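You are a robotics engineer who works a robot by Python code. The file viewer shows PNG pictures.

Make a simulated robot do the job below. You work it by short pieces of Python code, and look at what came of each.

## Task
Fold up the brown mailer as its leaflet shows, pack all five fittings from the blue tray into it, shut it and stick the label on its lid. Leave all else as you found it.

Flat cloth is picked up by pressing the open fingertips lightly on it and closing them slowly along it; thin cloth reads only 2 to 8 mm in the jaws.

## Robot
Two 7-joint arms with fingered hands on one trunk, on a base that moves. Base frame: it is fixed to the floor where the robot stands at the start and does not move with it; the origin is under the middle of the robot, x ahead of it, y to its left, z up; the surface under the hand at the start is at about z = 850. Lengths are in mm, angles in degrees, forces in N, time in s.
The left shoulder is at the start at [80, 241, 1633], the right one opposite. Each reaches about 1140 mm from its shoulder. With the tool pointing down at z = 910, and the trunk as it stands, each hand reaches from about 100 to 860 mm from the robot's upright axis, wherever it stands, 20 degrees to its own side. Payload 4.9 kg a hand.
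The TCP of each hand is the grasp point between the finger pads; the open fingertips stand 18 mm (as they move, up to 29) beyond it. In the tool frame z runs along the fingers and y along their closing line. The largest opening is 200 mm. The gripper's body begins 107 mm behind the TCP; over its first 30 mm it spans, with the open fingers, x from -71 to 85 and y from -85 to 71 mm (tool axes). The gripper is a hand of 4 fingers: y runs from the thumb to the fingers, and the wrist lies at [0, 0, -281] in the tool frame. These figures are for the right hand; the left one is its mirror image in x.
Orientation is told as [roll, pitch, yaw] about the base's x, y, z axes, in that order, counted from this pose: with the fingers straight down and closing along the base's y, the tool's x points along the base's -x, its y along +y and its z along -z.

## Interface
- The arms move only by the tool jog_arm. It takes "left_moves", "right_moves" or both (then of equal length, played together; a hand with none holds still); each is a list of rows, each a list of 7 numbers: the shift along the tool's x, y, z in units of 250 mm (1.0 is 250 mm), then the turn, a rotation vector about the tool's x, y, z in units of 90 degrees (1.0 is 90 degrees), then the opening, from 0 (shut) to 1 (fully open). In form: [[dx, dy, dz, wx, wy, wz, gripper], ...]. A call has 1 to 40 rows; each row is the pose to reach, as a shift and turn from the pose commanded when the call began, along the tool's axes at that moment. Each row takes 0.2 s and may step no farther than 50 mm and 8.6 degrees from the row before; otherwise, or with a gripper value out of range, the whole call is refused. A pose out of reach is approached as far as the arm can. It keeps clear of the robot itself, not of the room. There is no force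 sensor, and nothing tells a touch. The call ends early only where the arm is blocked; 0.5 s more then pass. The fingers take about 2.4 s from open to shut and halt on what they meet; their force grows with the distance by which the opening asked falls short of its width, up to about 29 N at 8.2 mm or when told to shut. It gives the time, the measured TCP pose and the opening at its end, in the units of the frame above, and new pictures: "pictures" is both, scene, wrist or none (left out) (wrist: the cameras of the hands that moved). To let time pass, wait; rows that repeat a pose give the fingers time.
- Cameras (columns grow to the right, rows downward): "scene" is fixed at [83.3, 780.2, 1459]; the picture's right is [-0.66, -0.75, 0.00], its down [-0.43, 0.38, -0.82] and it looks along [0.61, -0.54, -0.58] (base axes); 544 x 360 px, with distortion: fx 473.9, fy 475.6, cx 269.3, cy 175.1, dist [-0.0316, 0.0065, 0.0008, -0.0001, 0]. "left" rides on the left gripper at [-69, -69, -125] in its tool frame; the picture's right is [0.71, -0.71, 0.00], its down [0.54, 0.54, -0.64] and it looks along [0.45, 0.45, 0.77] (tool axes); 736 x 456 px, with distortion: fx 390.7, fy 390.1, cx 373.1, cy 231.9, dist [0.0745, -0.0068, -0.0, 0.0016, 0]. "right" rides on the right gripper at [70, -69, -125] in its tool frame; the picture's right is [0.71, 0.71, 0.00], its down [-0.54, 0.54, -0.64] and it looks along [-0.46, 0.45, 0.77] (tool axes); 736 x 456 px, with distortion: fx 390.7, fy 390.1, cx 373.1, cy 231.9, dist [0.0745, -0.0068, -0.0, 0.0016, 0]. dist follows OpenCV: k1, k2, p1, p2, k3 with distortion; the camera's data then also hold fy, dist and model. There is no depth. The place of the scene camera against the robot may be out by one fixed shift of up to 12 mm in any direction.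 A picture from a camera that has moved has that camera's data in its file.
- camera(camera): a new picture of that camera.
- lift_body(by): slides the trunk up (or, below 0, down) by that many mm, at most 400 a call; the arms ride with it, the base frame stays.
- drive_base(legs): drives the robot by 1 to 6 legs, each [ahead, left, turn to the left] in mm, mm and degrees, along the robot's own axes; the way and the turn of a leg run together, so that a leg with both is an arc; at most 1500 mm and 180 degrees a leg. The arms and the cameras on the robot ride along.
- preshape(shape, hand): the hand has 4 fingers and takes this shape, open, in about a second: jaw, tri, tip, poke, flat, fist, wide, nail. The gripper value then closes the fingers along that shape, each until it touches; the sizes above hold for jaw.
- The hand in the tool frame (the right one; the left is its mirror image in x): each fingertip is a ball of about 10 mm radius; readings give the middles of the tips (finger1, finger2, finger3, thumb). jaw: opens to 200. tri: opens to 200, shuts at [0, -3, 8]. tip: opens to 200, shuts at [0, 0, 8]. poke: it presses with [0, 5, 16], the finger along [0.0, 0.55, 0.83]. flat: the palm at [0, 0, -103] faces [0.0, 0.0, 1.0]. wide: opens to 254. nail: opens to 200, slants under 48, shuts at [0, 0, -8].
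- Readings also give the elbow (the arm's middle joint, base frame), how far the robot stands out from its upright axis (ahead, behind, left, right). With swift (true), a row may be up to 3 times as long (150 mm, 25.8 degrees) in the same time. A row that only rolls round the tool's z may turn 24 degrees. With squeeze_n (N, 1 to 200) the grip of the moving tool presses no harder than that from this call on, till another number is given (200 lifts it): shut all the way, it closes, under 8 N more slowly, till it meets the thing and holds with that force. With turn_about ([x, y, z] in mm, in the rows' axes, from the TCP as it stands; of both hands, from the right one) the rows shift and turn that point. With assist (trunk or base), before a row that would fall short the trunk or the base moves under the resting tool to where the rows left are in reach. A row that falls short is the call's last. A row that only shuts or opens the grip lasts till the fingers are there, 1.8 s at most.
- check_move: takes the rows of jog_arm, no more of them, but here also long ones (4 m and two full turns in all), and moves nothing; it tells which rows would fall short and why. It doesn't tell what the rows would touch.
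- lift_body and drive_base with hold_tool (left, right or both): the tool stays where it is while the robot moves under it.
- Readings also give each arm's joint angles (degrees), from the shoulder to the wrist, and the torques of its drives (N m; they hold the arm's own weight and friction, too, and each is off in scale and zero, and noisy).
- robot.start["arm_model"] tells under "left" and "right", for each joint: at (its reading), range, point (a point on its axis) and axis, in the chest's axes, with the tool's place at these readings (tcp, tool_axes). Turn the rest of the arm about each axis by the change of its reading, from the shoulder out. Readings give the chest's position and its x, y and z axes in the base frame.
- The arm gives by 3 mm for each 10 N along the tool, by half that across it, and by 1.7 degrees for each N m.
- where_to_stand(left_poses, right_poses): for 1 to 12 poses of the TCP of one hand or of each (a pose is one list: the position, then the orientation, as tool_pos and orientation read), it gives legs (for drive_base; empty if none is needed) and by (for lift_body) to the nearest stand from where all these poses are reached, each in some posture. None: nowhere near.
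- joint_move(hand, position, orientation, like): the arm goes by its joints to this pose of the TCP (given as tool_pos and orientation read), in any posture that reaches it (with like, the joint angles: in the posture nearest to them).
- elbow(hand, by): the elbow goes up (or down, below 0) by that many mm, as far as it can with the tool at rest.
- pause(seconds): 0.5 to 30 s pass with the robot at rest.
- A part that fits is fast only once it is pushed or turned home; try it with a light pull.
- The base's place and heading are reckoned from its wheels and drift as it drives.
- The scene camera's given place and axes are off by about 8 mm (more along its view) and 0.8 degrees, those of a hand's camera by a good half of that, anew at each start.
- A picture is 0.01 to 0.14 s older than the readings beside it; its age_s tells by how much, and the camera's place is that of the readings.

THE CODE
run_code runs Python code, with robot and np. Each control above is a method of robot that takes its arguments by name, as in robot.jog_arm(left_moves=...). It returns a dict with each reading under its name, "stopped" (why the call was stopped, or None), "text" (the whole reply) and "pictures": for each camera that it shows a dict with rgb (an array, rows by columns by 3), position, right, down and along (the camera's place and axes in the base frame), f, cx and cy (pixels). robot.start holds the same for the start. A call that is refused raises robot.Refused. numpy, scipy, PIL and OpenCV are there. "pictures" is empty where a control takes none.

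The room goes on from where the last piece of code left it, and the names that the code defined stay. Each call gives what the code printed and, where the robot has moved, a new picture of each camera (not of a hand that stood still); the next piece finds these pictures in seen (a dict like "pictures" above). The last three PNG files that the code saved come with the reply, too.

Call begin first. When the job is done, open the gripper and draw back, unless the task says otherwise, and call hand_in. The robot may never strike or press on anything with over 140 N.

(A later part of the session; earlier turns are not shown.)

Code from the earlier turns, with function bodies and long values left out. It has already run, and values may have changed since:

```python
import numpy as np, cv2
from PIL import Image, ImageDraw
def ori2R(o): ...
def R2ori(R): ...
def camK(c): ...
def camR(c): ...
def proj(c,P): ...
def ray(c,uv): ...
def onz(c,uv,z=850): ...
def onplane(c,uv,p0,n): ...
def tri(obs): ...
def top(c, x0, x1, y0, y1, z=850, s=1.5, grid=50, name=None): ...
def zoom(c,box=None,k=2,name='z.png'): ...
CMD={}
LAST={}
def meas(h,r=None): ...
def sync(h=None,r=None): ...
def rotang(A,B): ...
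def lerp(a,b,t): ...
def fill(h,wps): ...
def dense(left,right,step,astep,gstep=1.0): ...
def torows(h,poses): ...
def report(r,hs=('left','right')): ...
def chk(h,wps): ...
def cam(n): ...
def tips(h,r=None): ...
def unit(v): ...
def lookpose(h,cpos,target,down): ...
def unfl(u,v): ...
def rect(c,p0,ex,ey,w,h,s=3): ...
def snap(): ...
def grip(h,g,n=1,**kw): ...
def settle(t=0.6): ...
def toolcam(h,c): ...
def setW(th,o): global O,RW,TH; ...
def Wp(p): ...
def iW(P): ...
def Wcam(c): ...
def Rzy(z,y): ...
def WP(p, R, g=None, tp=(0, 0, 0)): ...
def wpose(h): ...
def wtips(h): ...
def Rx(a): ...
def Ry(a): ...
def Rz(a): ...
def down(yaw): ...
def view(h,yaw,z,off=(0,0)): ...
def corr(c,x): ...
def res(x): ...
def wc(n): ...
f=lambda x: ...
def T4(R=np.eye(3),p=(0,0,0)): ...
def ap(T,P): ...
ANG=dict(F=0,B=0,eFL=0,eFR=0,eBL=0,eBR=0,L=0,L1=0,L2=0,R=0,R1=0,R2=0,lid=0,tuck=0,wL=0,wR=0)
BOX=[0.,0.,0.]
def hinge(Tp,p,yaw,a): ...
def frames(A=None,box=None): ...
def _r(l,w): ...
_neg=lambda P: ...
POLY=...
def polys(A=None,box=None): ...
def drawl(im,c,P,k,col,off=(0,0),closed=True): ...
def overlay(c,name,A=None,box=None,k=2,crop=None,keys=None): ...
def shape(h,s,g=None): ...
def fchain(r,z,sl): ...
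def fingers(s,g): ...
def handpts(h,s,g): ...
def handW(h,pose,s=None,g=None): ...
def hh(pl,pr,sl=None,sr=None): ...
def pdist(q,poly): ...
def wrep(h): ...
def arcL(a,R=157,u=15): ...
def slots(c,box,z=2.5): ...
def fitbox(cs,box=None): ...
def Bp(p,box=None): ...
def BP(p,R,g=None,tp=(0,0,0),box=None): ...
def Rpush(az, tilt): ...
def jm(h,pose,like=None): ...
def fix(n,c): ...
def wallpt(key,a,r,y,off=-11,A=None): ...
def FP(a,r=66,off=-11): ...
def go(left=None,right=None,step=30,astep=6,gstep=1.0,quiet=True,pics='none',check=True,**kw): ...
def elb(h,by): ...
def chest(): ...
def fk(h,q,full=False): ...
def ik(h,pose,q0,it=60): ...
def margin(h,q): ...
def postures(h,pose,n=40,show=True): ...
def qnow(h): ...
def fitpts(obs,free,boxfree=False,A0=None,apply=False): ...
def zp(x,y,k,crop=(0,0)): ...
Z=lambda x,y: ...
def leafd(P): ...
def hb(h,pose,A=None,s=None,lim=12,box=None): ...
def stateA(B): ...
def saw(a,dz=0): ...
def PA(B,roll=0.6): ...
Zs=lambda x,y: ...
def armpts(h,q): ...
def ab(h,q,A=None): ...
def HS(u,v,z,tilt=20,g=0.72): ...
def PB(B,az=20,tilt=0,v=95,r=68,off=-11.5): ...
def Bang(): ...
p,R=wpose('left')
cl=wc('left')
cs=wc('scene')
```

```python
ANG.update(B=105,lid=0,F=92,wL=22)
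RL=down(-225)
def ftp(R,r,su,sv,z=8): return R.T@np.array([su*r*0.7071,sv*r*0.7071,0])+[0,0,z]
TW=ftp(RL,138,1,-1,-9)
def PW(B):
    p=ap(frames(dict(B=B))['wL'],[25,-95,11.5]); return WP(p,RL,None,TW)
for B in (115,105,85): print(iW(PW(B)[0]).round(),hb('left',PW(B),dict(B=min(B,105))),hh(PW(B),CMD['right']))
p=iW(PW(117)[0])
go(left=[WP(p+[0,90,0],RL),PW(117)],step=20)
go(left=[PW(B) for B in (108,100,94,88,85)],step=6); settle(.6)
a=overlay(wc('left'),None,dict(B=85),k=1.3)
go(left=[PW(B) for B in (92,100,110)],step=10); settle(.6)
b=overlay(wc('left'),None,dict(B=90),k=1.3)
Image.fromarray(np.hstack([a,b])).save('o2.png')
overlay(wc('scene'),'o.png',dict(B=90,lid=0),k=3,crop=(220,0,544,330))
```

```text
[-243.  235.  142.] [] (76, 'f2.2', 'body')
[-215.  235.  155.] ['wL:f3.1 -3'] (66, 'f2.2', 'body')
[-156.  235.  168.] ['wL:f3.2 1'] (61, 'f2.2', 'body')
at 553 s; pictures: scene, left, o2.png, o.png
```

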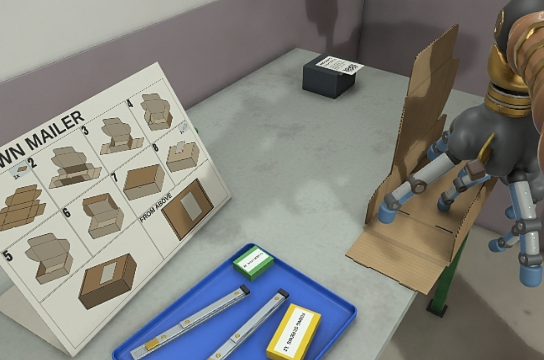

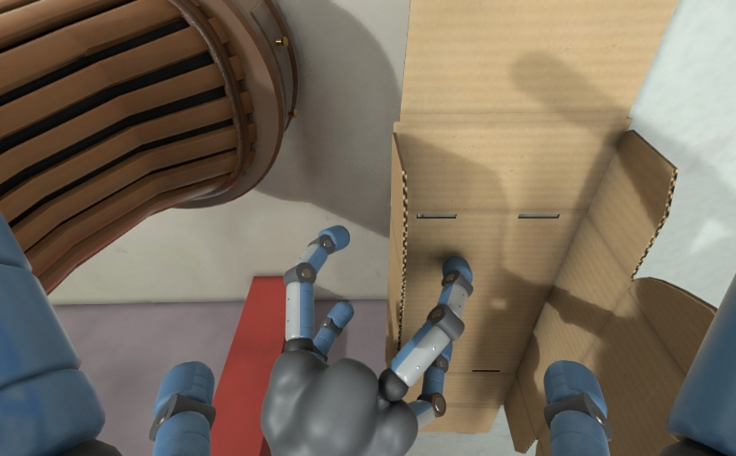

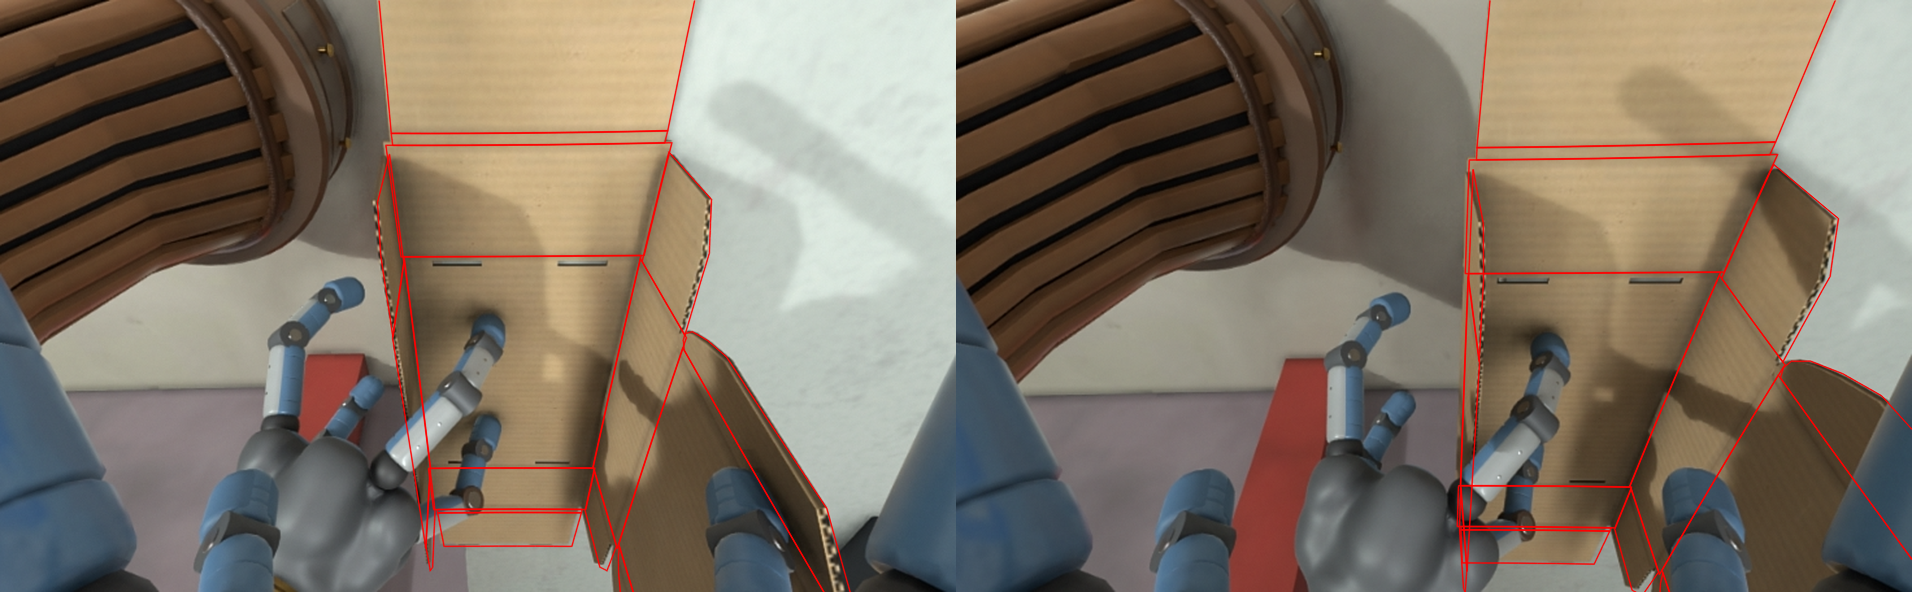

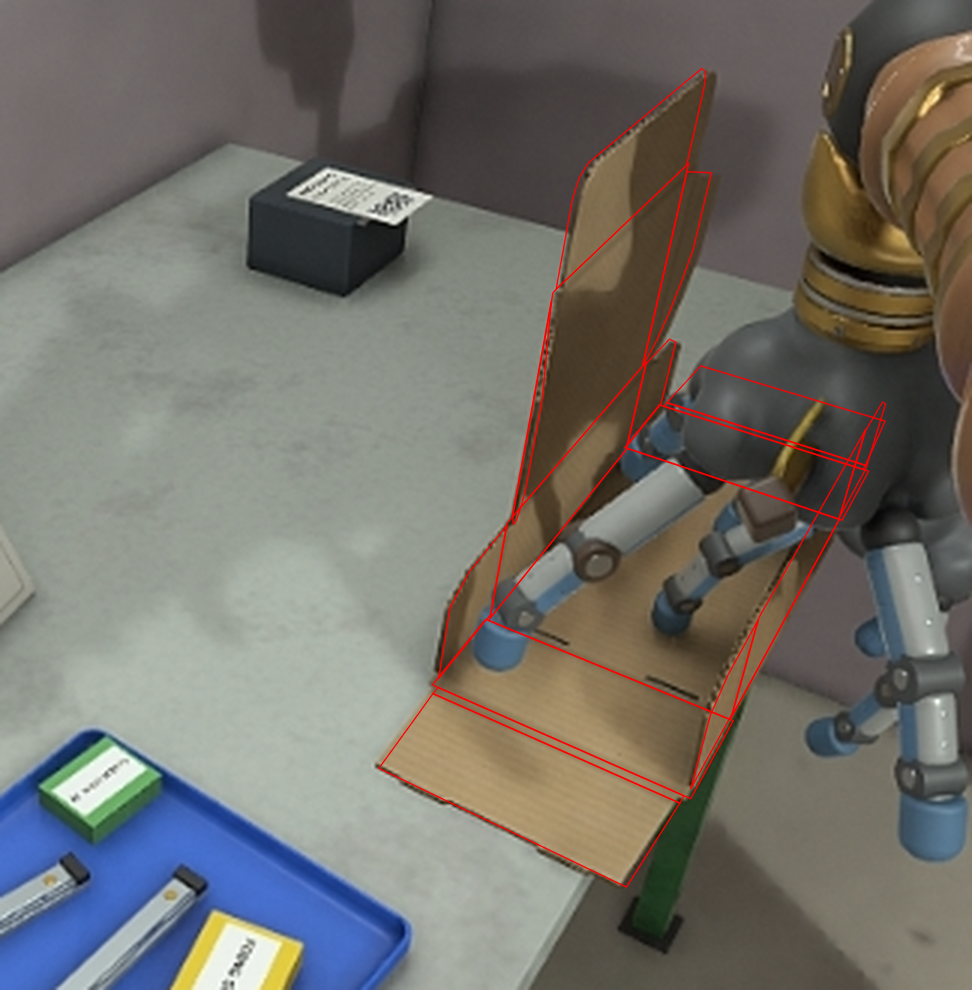

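```python
ANG.update(B=90.5,lid=0,F=92,wL=22)
go(left=[WP([-170,330,170],RL),WP([-135,330,150],RL)],right=[HS(-22,10,24),HS(-15,-55,24)],step=15)
go(right=[HS(-15,-55,8)],step=4)
WT={}
for g in (1,0.9,0.8,0.7,0.5,0.3,0.2,0.15,1):
    grip('left',g); r=settle(0.8); t=np.array(r['left_fingertips']); WT[g]=(np.hypot(t[:,0],t[:,1]).mean(),t[:,2].mean()); print(g,np.round(WT[g],1))
wrep('right')
```

```text
1 [138.3  -9.7]
0.9 [123.3  -0.5]
0.8 [111.1   7.1]
0.7 [98.1  8.7]
0.5 [73.2  8.3]
0.3 [47.6  8. ]
0.2 [34.8  8.1]
0.15 [28.2  7.8]
1 [137.5  -9.9]
right meas [-209.5  -51.7   -0.7] cmd [-207.4  -53.7   -4.3] 1.9deg w 144.2 tips [[-260.2, -109.2, -30.1], [-260.0, 7.0, -28.7], [-151.7, 6.8, 14.6], [-153.2, -110.3, 12.1]]
at 579 s; pictures: scene, right, left
```

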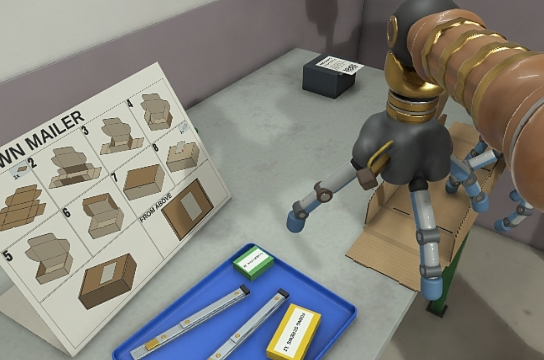

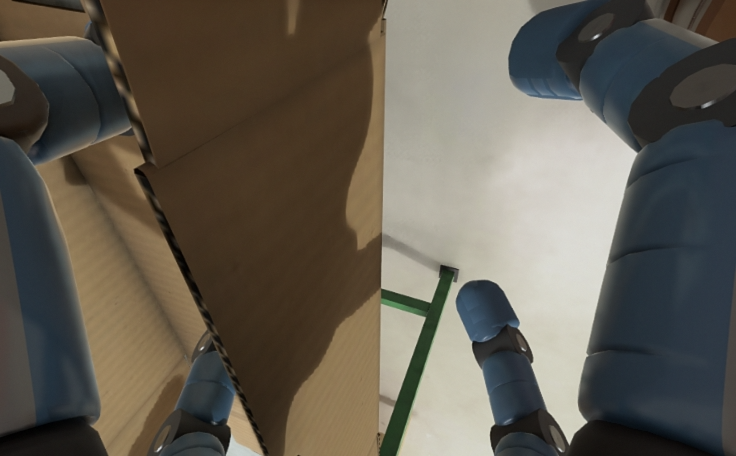

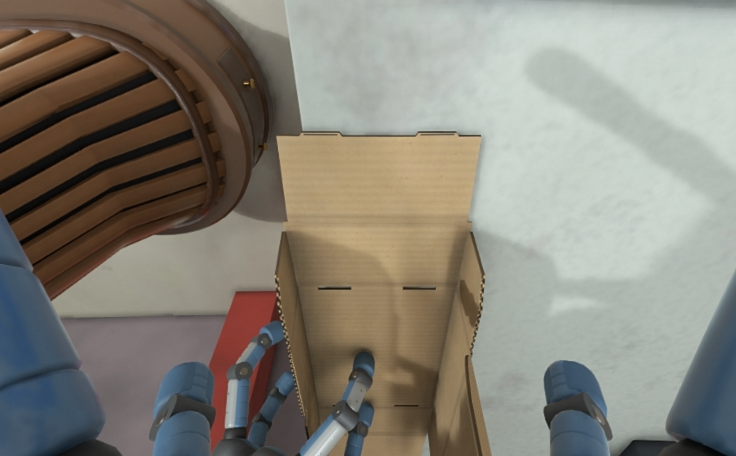

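```python
_fingers=fingers
def fingers(s,g):
    if s=='wide':
        r=10+127*g; return [fchain(r,np.interp(r,[10,110,124,138],[8,8,-0.5,-9.7]),np.interp(r,[10,30,110,138],[38,30,0,-15]))]*4
    if s=='poke': c=fchain(34,-38,95); return [c,c,c,fchain(0,8,34)]
    return _fingers(s,g)
def mind(h,pose,A,keys,s=None):
    P,r,tag=handW(h,pose,s); T=frames(A); return [(pdist(ap(np.linalg.inv(T[k]),P),POLY[k])-r-1.3).min() for k in keys]
def earpose(h,phi,rho=58,zt=46,du=0):
    sd=1 if h=='left' else -1; Rb=down(-225) if h=='left' else down(45); ks=('eFL','eBL') if sd>0 else ('eFR','eBR')
    f=np.radians(phi); a=81-rho*np.sin(f)+12*np.cos(f); vt=125.5+rho*np.cos(f)+12*np.sin(f)
    a=min(a,97.5); tilt=np.interp(phi,[0,20,60],[0,3,12])
    def mk(a,vt):
        r=a/0.7071/np.cos(np.radians(tilt)); g=min(1,(r-10)/127); z=np.interp(r,[10,110,124,138],[8,8,-0.5,-9.7])
        return BP([du,sd*vt,zt],Ry(-tilt)@Rb,g,Rb.T@[0,-sd*r*0.7071,0]+[0,0,z])
    A={k:phi for k in ks}; t=0
    for _ in range(8):
        ps=mk(min(97.5,a+t*np.cos(f)),vt+t*np.sin(f)); t-=np.mean(mind(h,ps,A,ks,'wide'))*0.8
    return ps,A
for phi in (0,15,30,45,60,75,90,105,120,130):
    ps,A=earpose('left',phi); print(phi,(iW(ps[0])-Bp([0,0,0])).round(),round(ps[2],2),hb('left',ps,A,lim=10),hh(ps,CMD['right'])[0])
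chk('left',[earpose('left',p)[0] for p in (0,45,90,130)])
```

```text
0 [  1. 279.  38.] 0.98 ['eFL:f2.1 1', 'eBL:f3.1 -1', 'TRAY:f4.2 -8'] 162
15 [  1. 261.  54.] 0.77 ['eFL:f2.2 1', 'eBL:f3.2 -1'] 157
30 [  0. 243.  54.] 0.61 ['eFL:f2.2 1', 'eBL:f3.2 -1', 'wL:f3.0 -5'] 149
45 [ -0. 224.  54.] 0.46 ['eFL:f2.2 1', 'eBL:f3.2 -1', 'wL:f3.0 -3'] 135
60 [ -1. 204.  54.] 0.35 ['eFL:f2.1 2', 'eBL:f3.2 -2'] 119
75 [ -1. 190.  54.] 0.26 ['F:f2.0 8', 'eFL:f2.1 -1', 'eBL:f3.1 1'] 108
90 [ -1. 175.  54.] 0.18 ['F:f2.0 9', 'eFL:f2.1 -4', 'eBL:f3.1 4'] 97
105 [ -1. 158.  54.] 0.11 ['eFL:f2.1 -6', 'eBL:f3.1 6'] 84
120 [ -1. 140.  54.] 0.08 ['eFL:f2.1 -7', 'eBL:f3.1 7'] 69
130 [ -1. 129.  54.] 0.09 ['eFL:f2.1 -8', 'eBL:f3.1 8'] 58
every row is in reach
left fingertips at the last pose, as now bent (base frame): [[284.0, 188.0, 894.0], [324.0, -3.0, 894.0], [511.0, 36.0, 934.0], [469.0, 226.0, 937.0]]
at 579 s; pictures: scene
```

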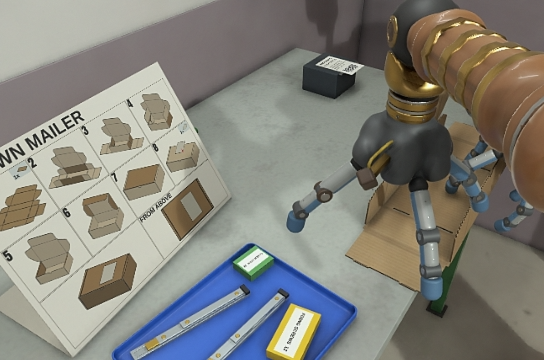

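```python
shape('left','jaw',0.3)
def wingpose(w,tilt=25):
    T=frames(dict(wL=w)); a=ap(T['lid'],[124,108,-13]); 
    b=ap(T['wL'],[60,-96,13]); d=b-a; L=np.linalg.norm(d); r=L/2
    # finger3 (+x tool) is A, finger1 (-x) is B
    x=-unit(d); z=unit(np.array([0,0,-1.])-x*(x@[0,0,-1.])); R=np.array([x,np.cross(z,x),z]).T
    return WP((a+b)/2,R,(r-10)/100,(0,0,8))
for w in (35,22,10,0,-10,-18):
    ps=wingpose(w); print(w,iW(ps[0]).round(),round(ps[2],2),R2ori(RW.T@ps[1]).round(),hb('left',ps,dict(wL=min(w,22))),hh(ps,CMD['right'])[0])
ps=wingpose(35); up=(ps[0]-ps[1][:,2]*110,ps[1],ps[2])
for t in (30,60,110): print(hb('left',(ps[0]-ps[1][:,2]*t,ps[1],ps[2])))
chk('left',[up,ps,wingpose(-18)])
```

```text
35 [-73. 136. 198.] 0.31 [ -0.  20. 138.] ['lid:f3.2 2', 'tuck:f3.0 -3', 'wL:f3.2 5'] 139
22 [-68. 141. 198.] 0.31 [  0.  20. 128.] ['lid:f3.2 2', 'tuck:f3.0 -1', 'wL:f1.2 2', 'wL:f3.2 5'] 146
10 [-62. 144. 198.] 0.3 [  0.  21. 118.] ['lid:f3.2 2', 'tuck:f3.0 -1', 'wL:f1.2 2', 'wL:f3.2 5'] 152
0 [-56. 146. 198.] 0.3 [ -0.  21. 110.] ['lid:f3.2 2', 'tuck:f3.0 0', 'wL:f1.2 2', 'wL:f3.2 5'] 158
-10 [-50. 147. 198.] 0.29 [ -0.  21. 102.] ['lid:f3.2 2', 'tuck:f3.0 1', 'wL:f1.2 2', 'wL:f3.2 5'] 164
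-18 [-46. 147. 198.] 0.28 [-0. 22. 95.] ['lid:f3.2 2', 'tuck:f3.0 2', 'wL:f1.2 2', 'wL:f3.2 5'] 169
['lid:f3.2 -6', 'tuck:f3.2 -5', 'wL:f3.2 -5']
['lid:f3.2 11', 'tuck:f3.1 -5']
[]
every row is in reach
left fingertips at the last pose, as now bent (base frame): [[474.0, 180.0, 1028.0], [448.0, 133.0, 1042.0], [496.0, 110.0, 1056.0], [523.0, 157.0, 1042.0]]
at 584 s; pictures: scene, left
```

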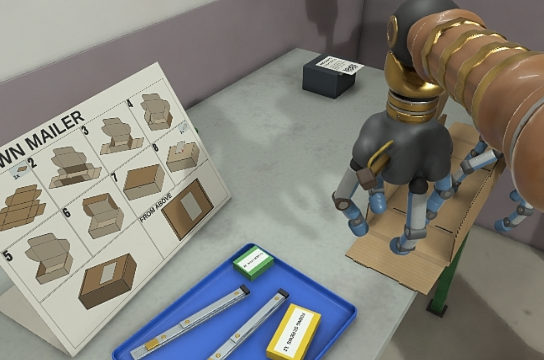

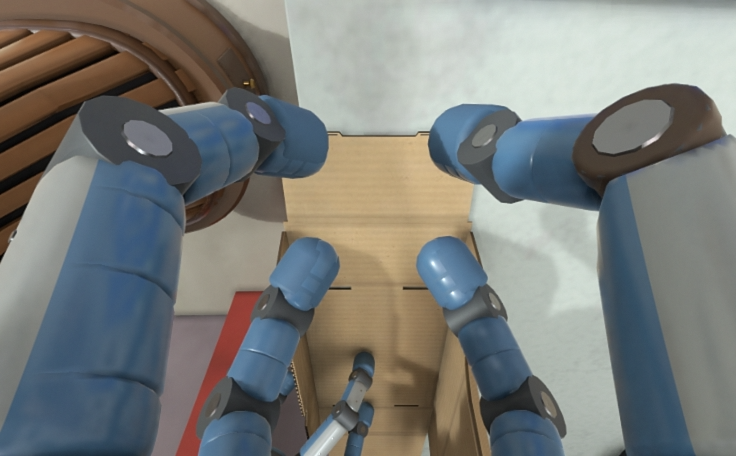

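```python
def wingpose(w):
    T=frames(dict(wL=w)); a=ap(T['lid'],[124,109,-12]); b=ap(T['wL'],[58,-96,12]); d=b-a; r=np.linalg.norm(d)/2
    x=-unit(d); z0=np.array([-0.12,0,-1.]); z=unit(z0-x*(x@z0)); R=np.array([x,np.cross(z,x),z]).T
    return WP((a+b)/2,R,(r-10)/100,(0,0,8))
Ra=Rx(-22)@Ry(5)@RL
APP=[WP([-70,v,198],Ra,0.42,(0,0,8)) for v in (270,230,200,170,148)]
for ps in APP+[wingpose(30),wingpose(22)]: print(hb('left',ps))
print(hb('left',wingpose(-18),dict(wL=-18)))
go(left=APP[:1]); go(left=APP[1:],step=12); settle(.5)
overlay(wc('left'),'o2.png',k=1.5)
```

```text
[]
[]
[]
[]
['lid:f3.2 11', 'wL:f3.2 11']
['lid:f3.2 1', 'tuck:f3.0 5', 'wL:f1.2 9', 'wL:f3.2 3']
['lid:f3.2 1', 'tuck:f3.1 5', 'wL:f1.2 1', 'wL:f3.2 3']
['lid:f3.2 1', 'tuck:f3.1 5', 'wL:f1.2 1', 'wL:f3.2 3']
at 589 s; pictures: scene, left, o2.png
```

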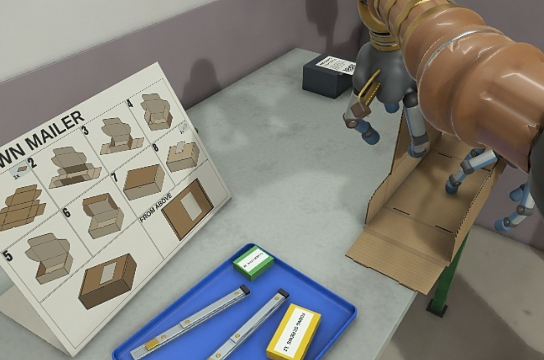

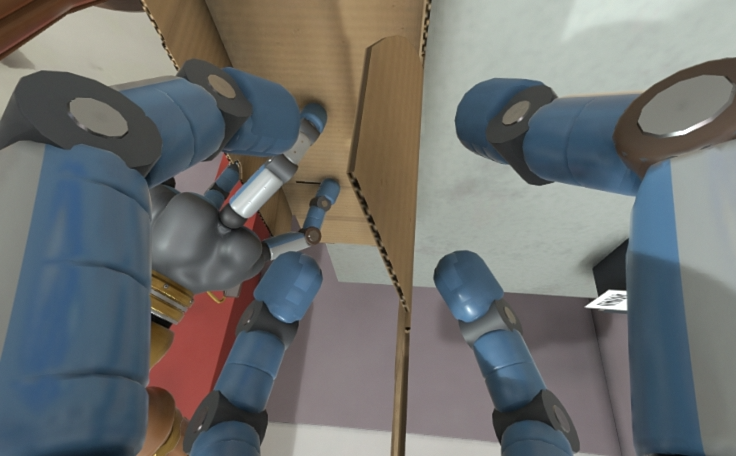

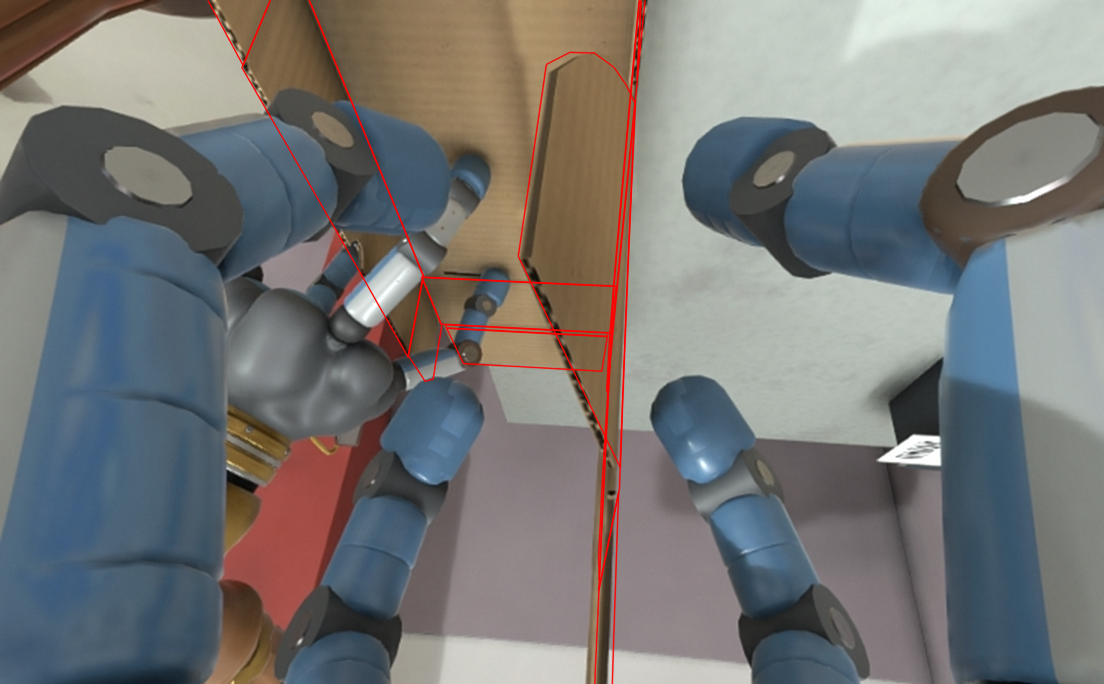

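```python
go(left=[wingpose(30)],step=8,gstep=0.03); settle(.5)
go(left=[wingpose(w) for w in (22,14,6,-2,-10,-16)],step=6,astep=4); settle(.7)
a=overlay(wc('left'),None,dict(wL=-16),k=1.3)
go(left=[wingpose(w) for w in (-5,5,15,25)],step=8); settle(.5)
b=overlay(wc('left'),None,dict(wL=0),k=1.3)
Image.fromarray(np.hstack([a,b])).save('o2.png')
```

```text
at 598 s; pictures: scene, left, o2.png
```

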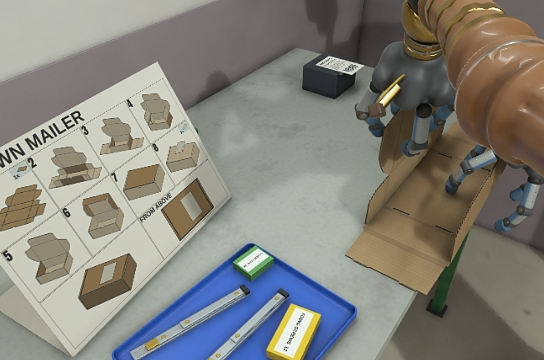

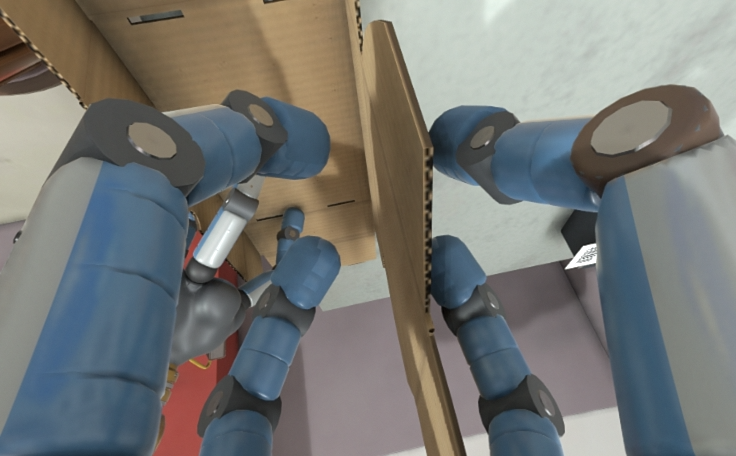

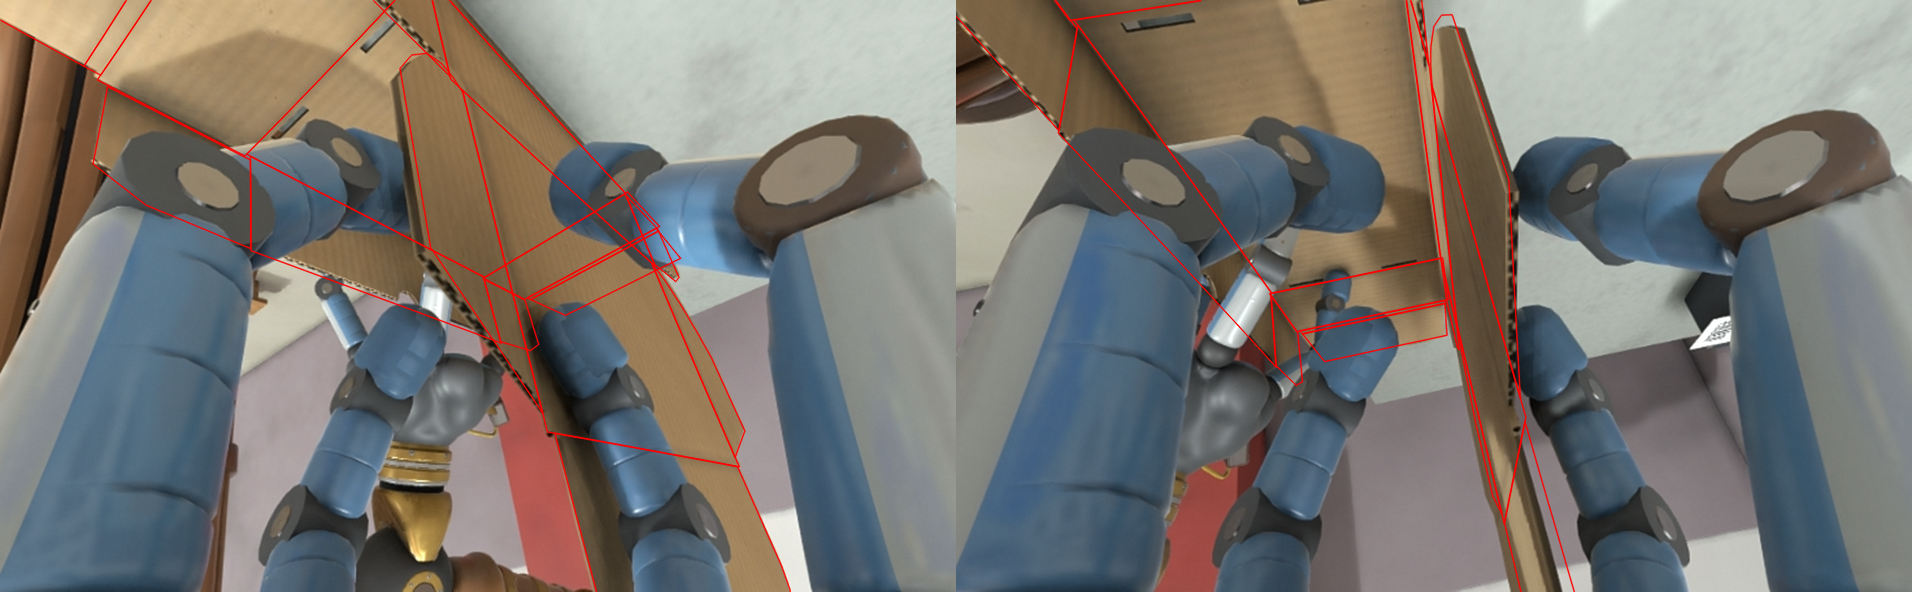

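```python
ANG['wL']=0
go(left=[WP([-56,150,198],Ra,0.42,(0,0,8))],step=8,gstep=0.05)
go(left=[WP([-56,270,198],Ra,0.42,(0,0,8))],step=20)
go(left=[WP([-135,340,150],RL)])
shape('left','wide')
def earpose(h,phi,rho=58,zt=52,du=0):
    sd=1 if h=='left' else -1; Rb=down(-225) if h=='left' else down(45); ks=('eFL','eBL') if sd>0 else ('eFR','eBR')
    f=np.radians(phi); a=81-rho*np.sin(f)+12*np.cos(f); vt=125.5+rho*np.cos(f)+12*np.sin(f)
    a=min(a,97.5); tilt=np.interp(phi,[0,30,60],[0,0,2]); out=np.interp(phi,[0,30,90,130],[0,0,24,30]); zt=np.interp(phi,[0,30,90],[zt+2,zt,zt-6])
    def mk(a,vt):
        r=a/0.7071; g=min(1,(r-10)/127); z=np.interp(r,[10,110,124,138],[8,8,-0.5,-9.7])
        return BP([du,sd*vt,zt],Rx(-sd*out)@Ry(-tilt)@Rb,g,Rb.T@[0,-sd*r*0.7071,0]+[0,0,z])
    A={k:phi for k in ks}; t=0
    for _ in range(8):
        ps=mk(min(97.5,a+t*np.cos(f)),vt+t*np.sin(f)); t-=np.mean(mind(h,ps,A,ks,'wide'))*0.8
    return ps,A
for phi in (0,15,30,45,60,75,90,105,120,130):
    ps,A=earpose('left',phi); print(phi,(iW(ps[0])-Bp([0,0,0])).round(),round(ps[2],2),hb('left',ps,A,lim=10),hh(ps,CMD['right'])[0])
ps=earpose('left',0)[0]; p=iW(ps[0])
go(left=[WP(p+[0,25,50],RL,1.0),WP(p+[0,25,8],RL),WP(p+[0,2,0],RL)],step=15); settle(.5)
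overlay(wc('left'),'o2.png',k=2)
```

```text
0 [  1. 277.  48.] 0.96 ['eFL:f2.2 1', 'eBL:f3.2 -1', 'TRAY:f4.2 0'] 164
15 [  1. 260.  61.] 0.77 ['eFL:f2.2 1', 'eBL:f3.2 -1'] 157
30 [  1. 242.  60.] 0.6 ['eFL:f2.2 1', 'eBL:f3.2 -1', 'wL:f3.0 1'] 148
45 [  1. 222.  53.] 0.45 ['eFL:f2.2 0', 'eBL:f3.2 0', 'wL:f3.0 5'] 139
60 [  0. 201.  49.] 0.32 ['eFL:f2.2 0', 'eBL:f3.2 0'] 128
75 [  0. 180.  47.] 0.23 ['eFL:f2.2 0', 'eBL:f3.2 0'] 116
90 [  0. 161.  44.] 0.18 ['eFL:f2.2 0', 'eBL:f3.2 0'] 104
105 [  0. 146.  44.] 0.16 ['eFL:f2.1 -1', 'eBL:f3.1 1'] 92
120 [  0. 134.  42.] 0.18 ['eFL:f2.1 -2', 'eBL:f3.1 2'] 80
130 [  0. 127.  40.] 0.22 ['eFL:f2.1 -2', 'eBL:f3.1 2', 'L:f1.2 6', 'L:f4.2 8', 'table:f1.2 9'] 71
at 607 s; pictures: scene, left, o2.png
```

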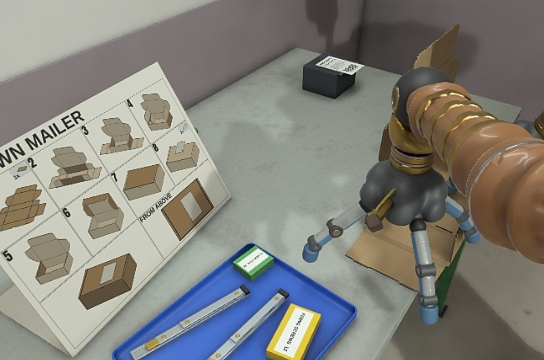

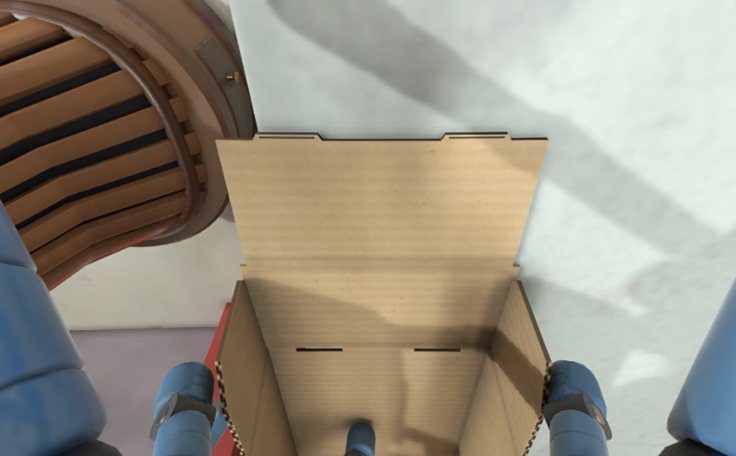

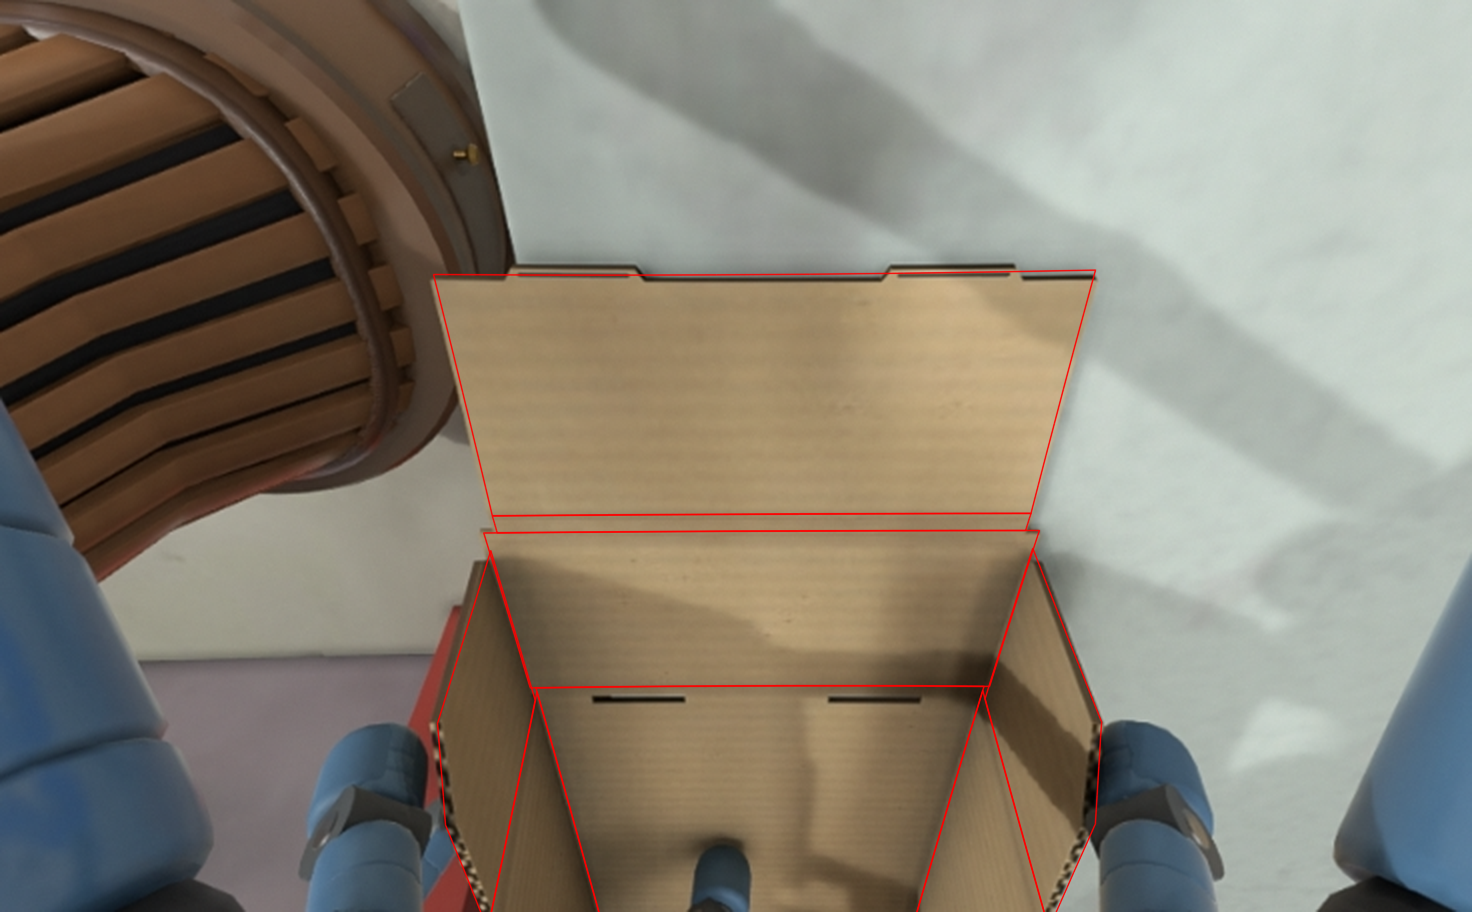

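```python
go(left=[earpose('left',p)[0] for p in (0,5,10,15,22,30,40,50)],step=6,gstep=0.03); settle(.7); wrep('left')
overlay(wc('left'),'o2.png',earpose('left',50)[1],k=2)
```

```text
left meas [-134.9  214.5   56.3] cmd [-134.4  216.    51.9] 0.8deg w 112.5 tips [[-153.2, 232.1, 52.0], [-189.3, 163.9, 50.1], [-81.8, 163.9, 54.0], [-89.9, 256.5, 43.6]]
at 613 s; pictures: scene, left, o2.png
```

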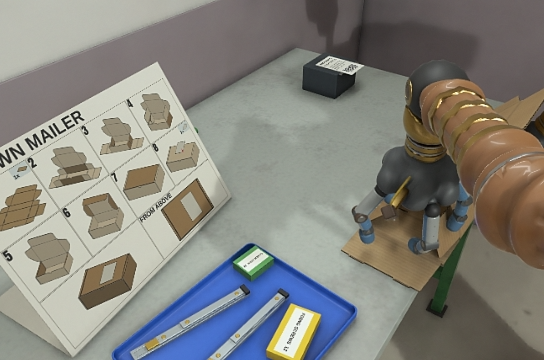

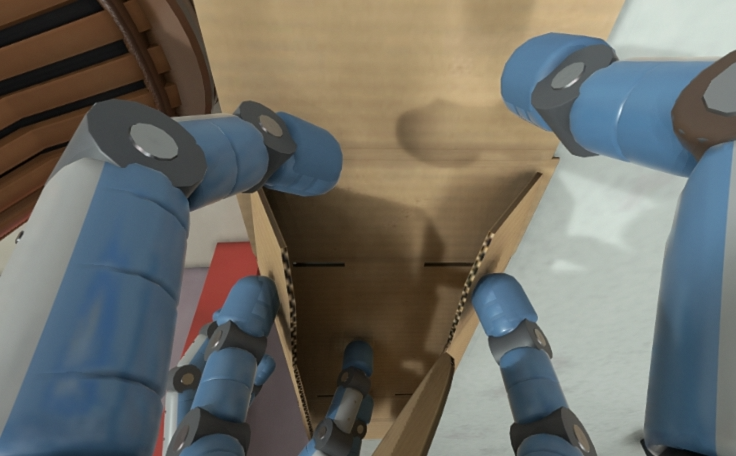

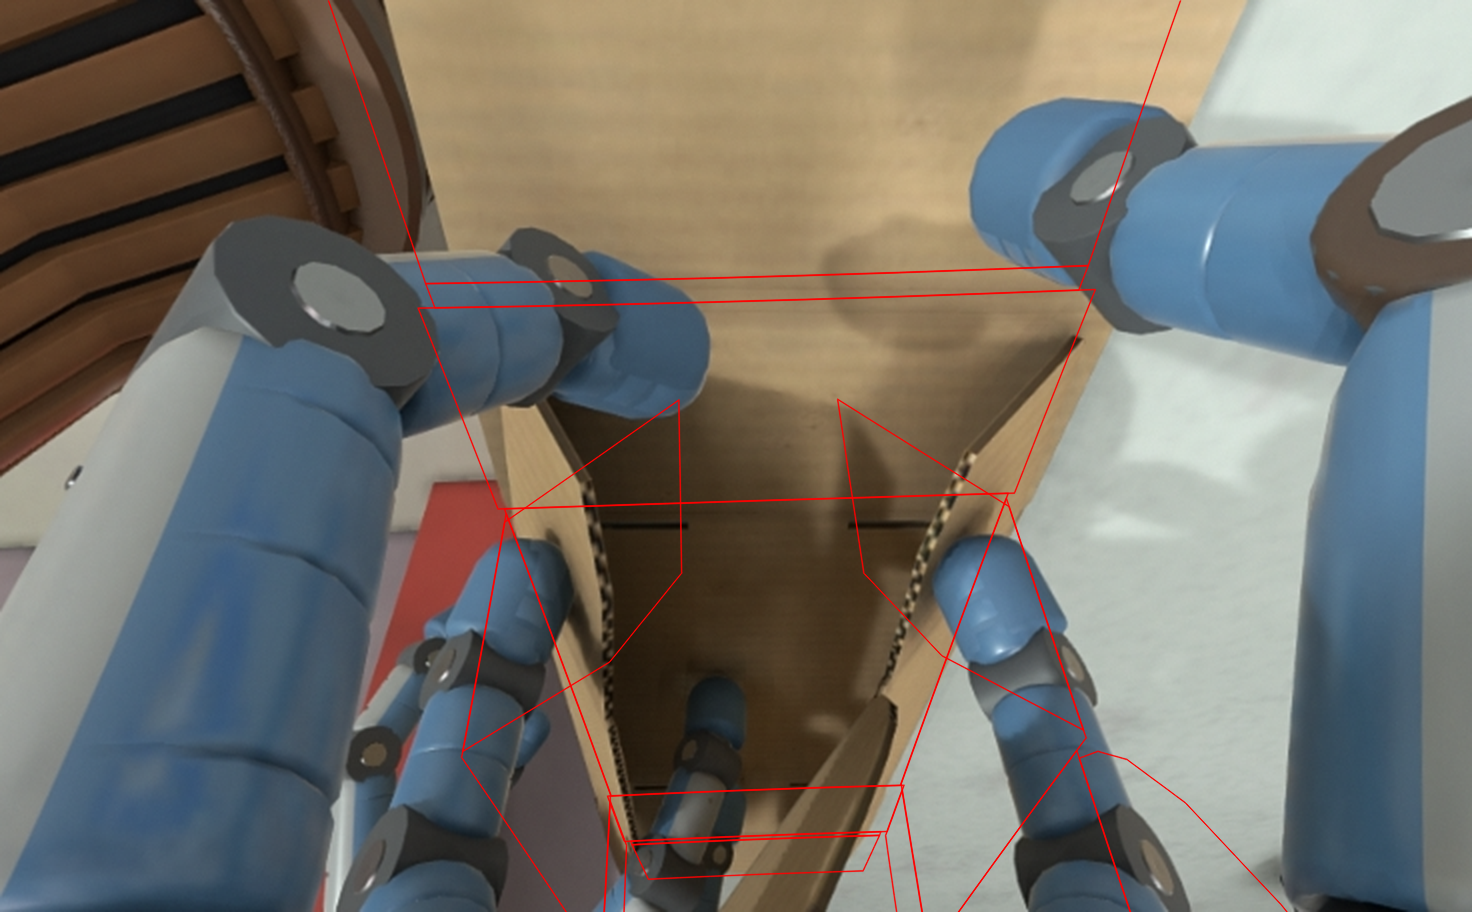

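```python
go(left=[earpose('left',p)[0] for p in (40,30,22,15,10,5,0)],step=6,gstep=0.04); grip('left',1.0); settle(1)
p,R=wpose('left'); go(left=[WP(p+[0,30,10],R),WP([-135,380,170],RL)],step=15); settle(.5)
cl=wc('left'); cs=wc('scene'); BOX[:]=fitbox([cl]); wrep('right')
overlay(cl,'o2.png',k=2)
```

```text
too few slots [((-43.15, 122), (np.float64(-173.86470998581459), np.float64(122.5873473960952)))]
right meas [-209.4  -51.2    0.2] cmd [-207.4  -53.7   -4.3] 1.7deg w 144.3 tips [[-259.8, -109.1, -28.9], [-260.3, 7.1, -27.8], [-151.9, 7.0, 14.5], [-152.6, -108.3, 13.3]]
at 624 s; pictures: scene, left, o2.png
```

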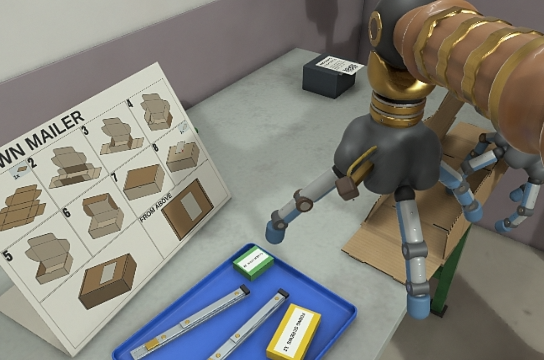

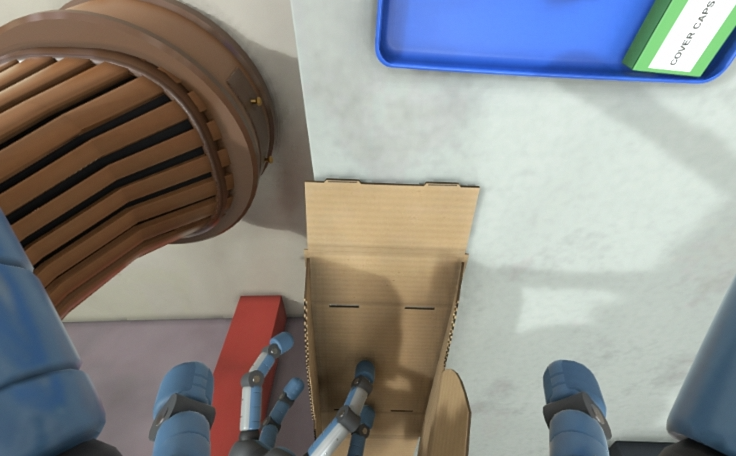

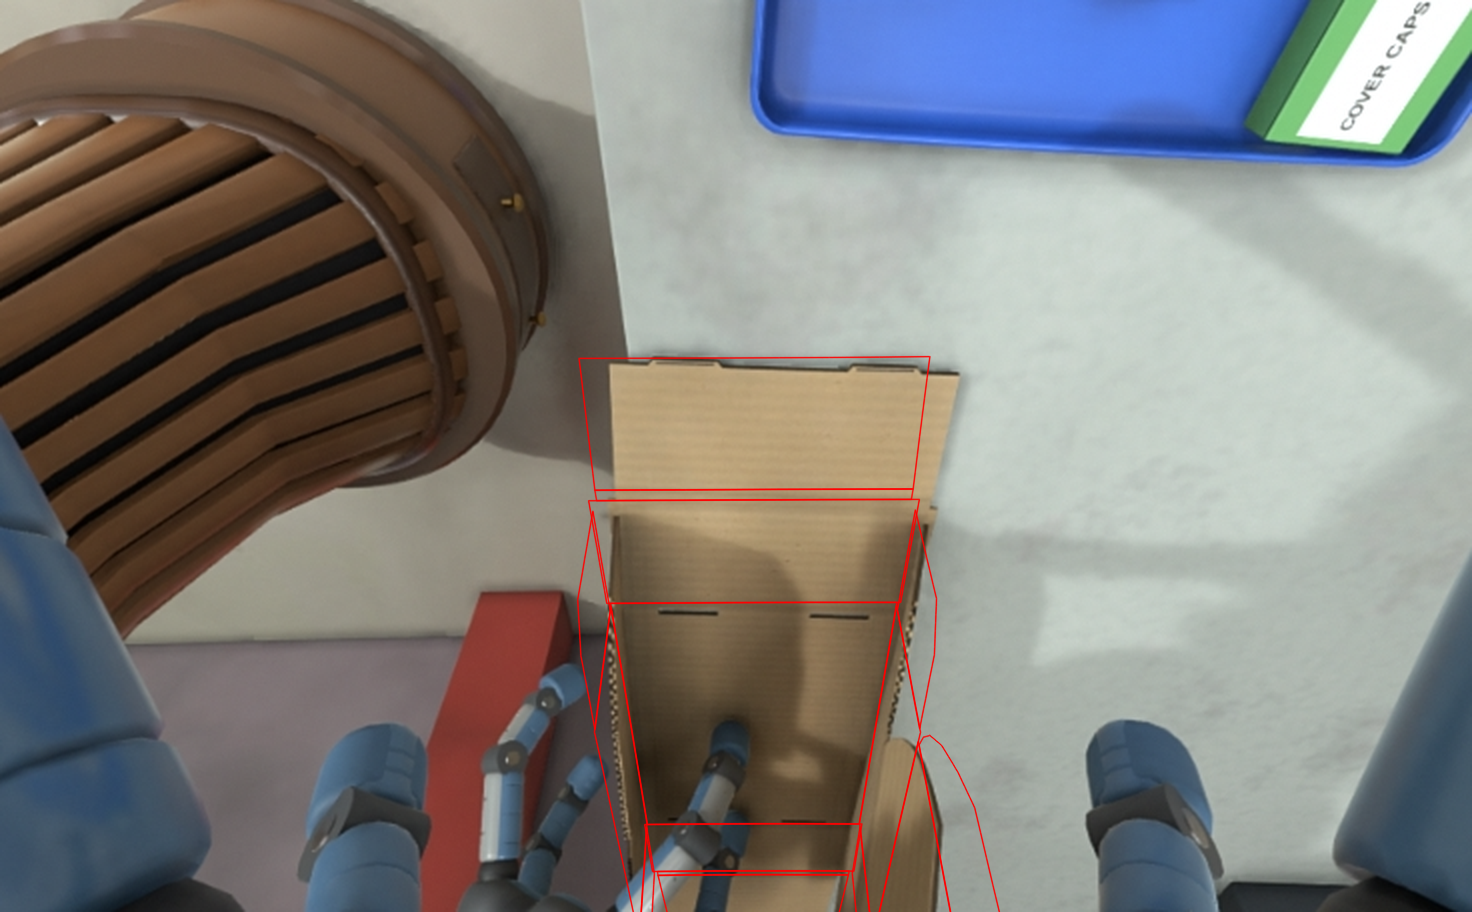

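```python
Z2=lambda x,y:zp(x,y,2)
fitpts([(cl,'floor',(-43.15,122,1.2),Z2(688,613)),(cl,'floor',(43.15,122,1.2),Z2(839,617)),(cl,'floor',(43.15,-122,1.2),Z2(803,821)),(cl,'L2',(76.5,76,1),Z2(610,365)),(cl,'L2',(76.5,-76,1),Z2(958,375)),
 (cl,'eFL',(77,61),Z2(610,601)),(cl,'eBL',(77,-61),Z2(915,607)),(cl,'lid',(2,117.5),Z2(887,742)),(cl,'wL',(69.5,-68),Z2(940,825))],['F','B','wL','eBL'],True,A0=dict(F=98,B=103,wL=-5),apply=True)
overlay(cl,'o3.png',k=1.5)
TW=ftp(RL,138,1,-1,-9.7)
p=iW(PW(115)[0]); print(hb('left',PW(115)),hh(PW(115),CMD['right']))
go(left=[WP(p+[0,90,0],RL),PW(115)],step=20)
go(left=[PW(B) for B in (106,98,92,86,83)],step=6); settle(.6)
go(left=[PW(B) for B in (92,100,106)],step=10); settle(.6)
overlay(wc('left'),'o2.png',dict(B=88),k=2)
```

```text
{'F': np.float64(96.2), 'B': np.float64(106.2), 'wL': np.float64(-17.9), 'eBL': np.float64(0.6)} [-133.9   -4.    -2.6] res 2.4
[] (130, 'f2.2', 'body')
at 635 s; pictures: scene, left, o3.png, o2.png
```

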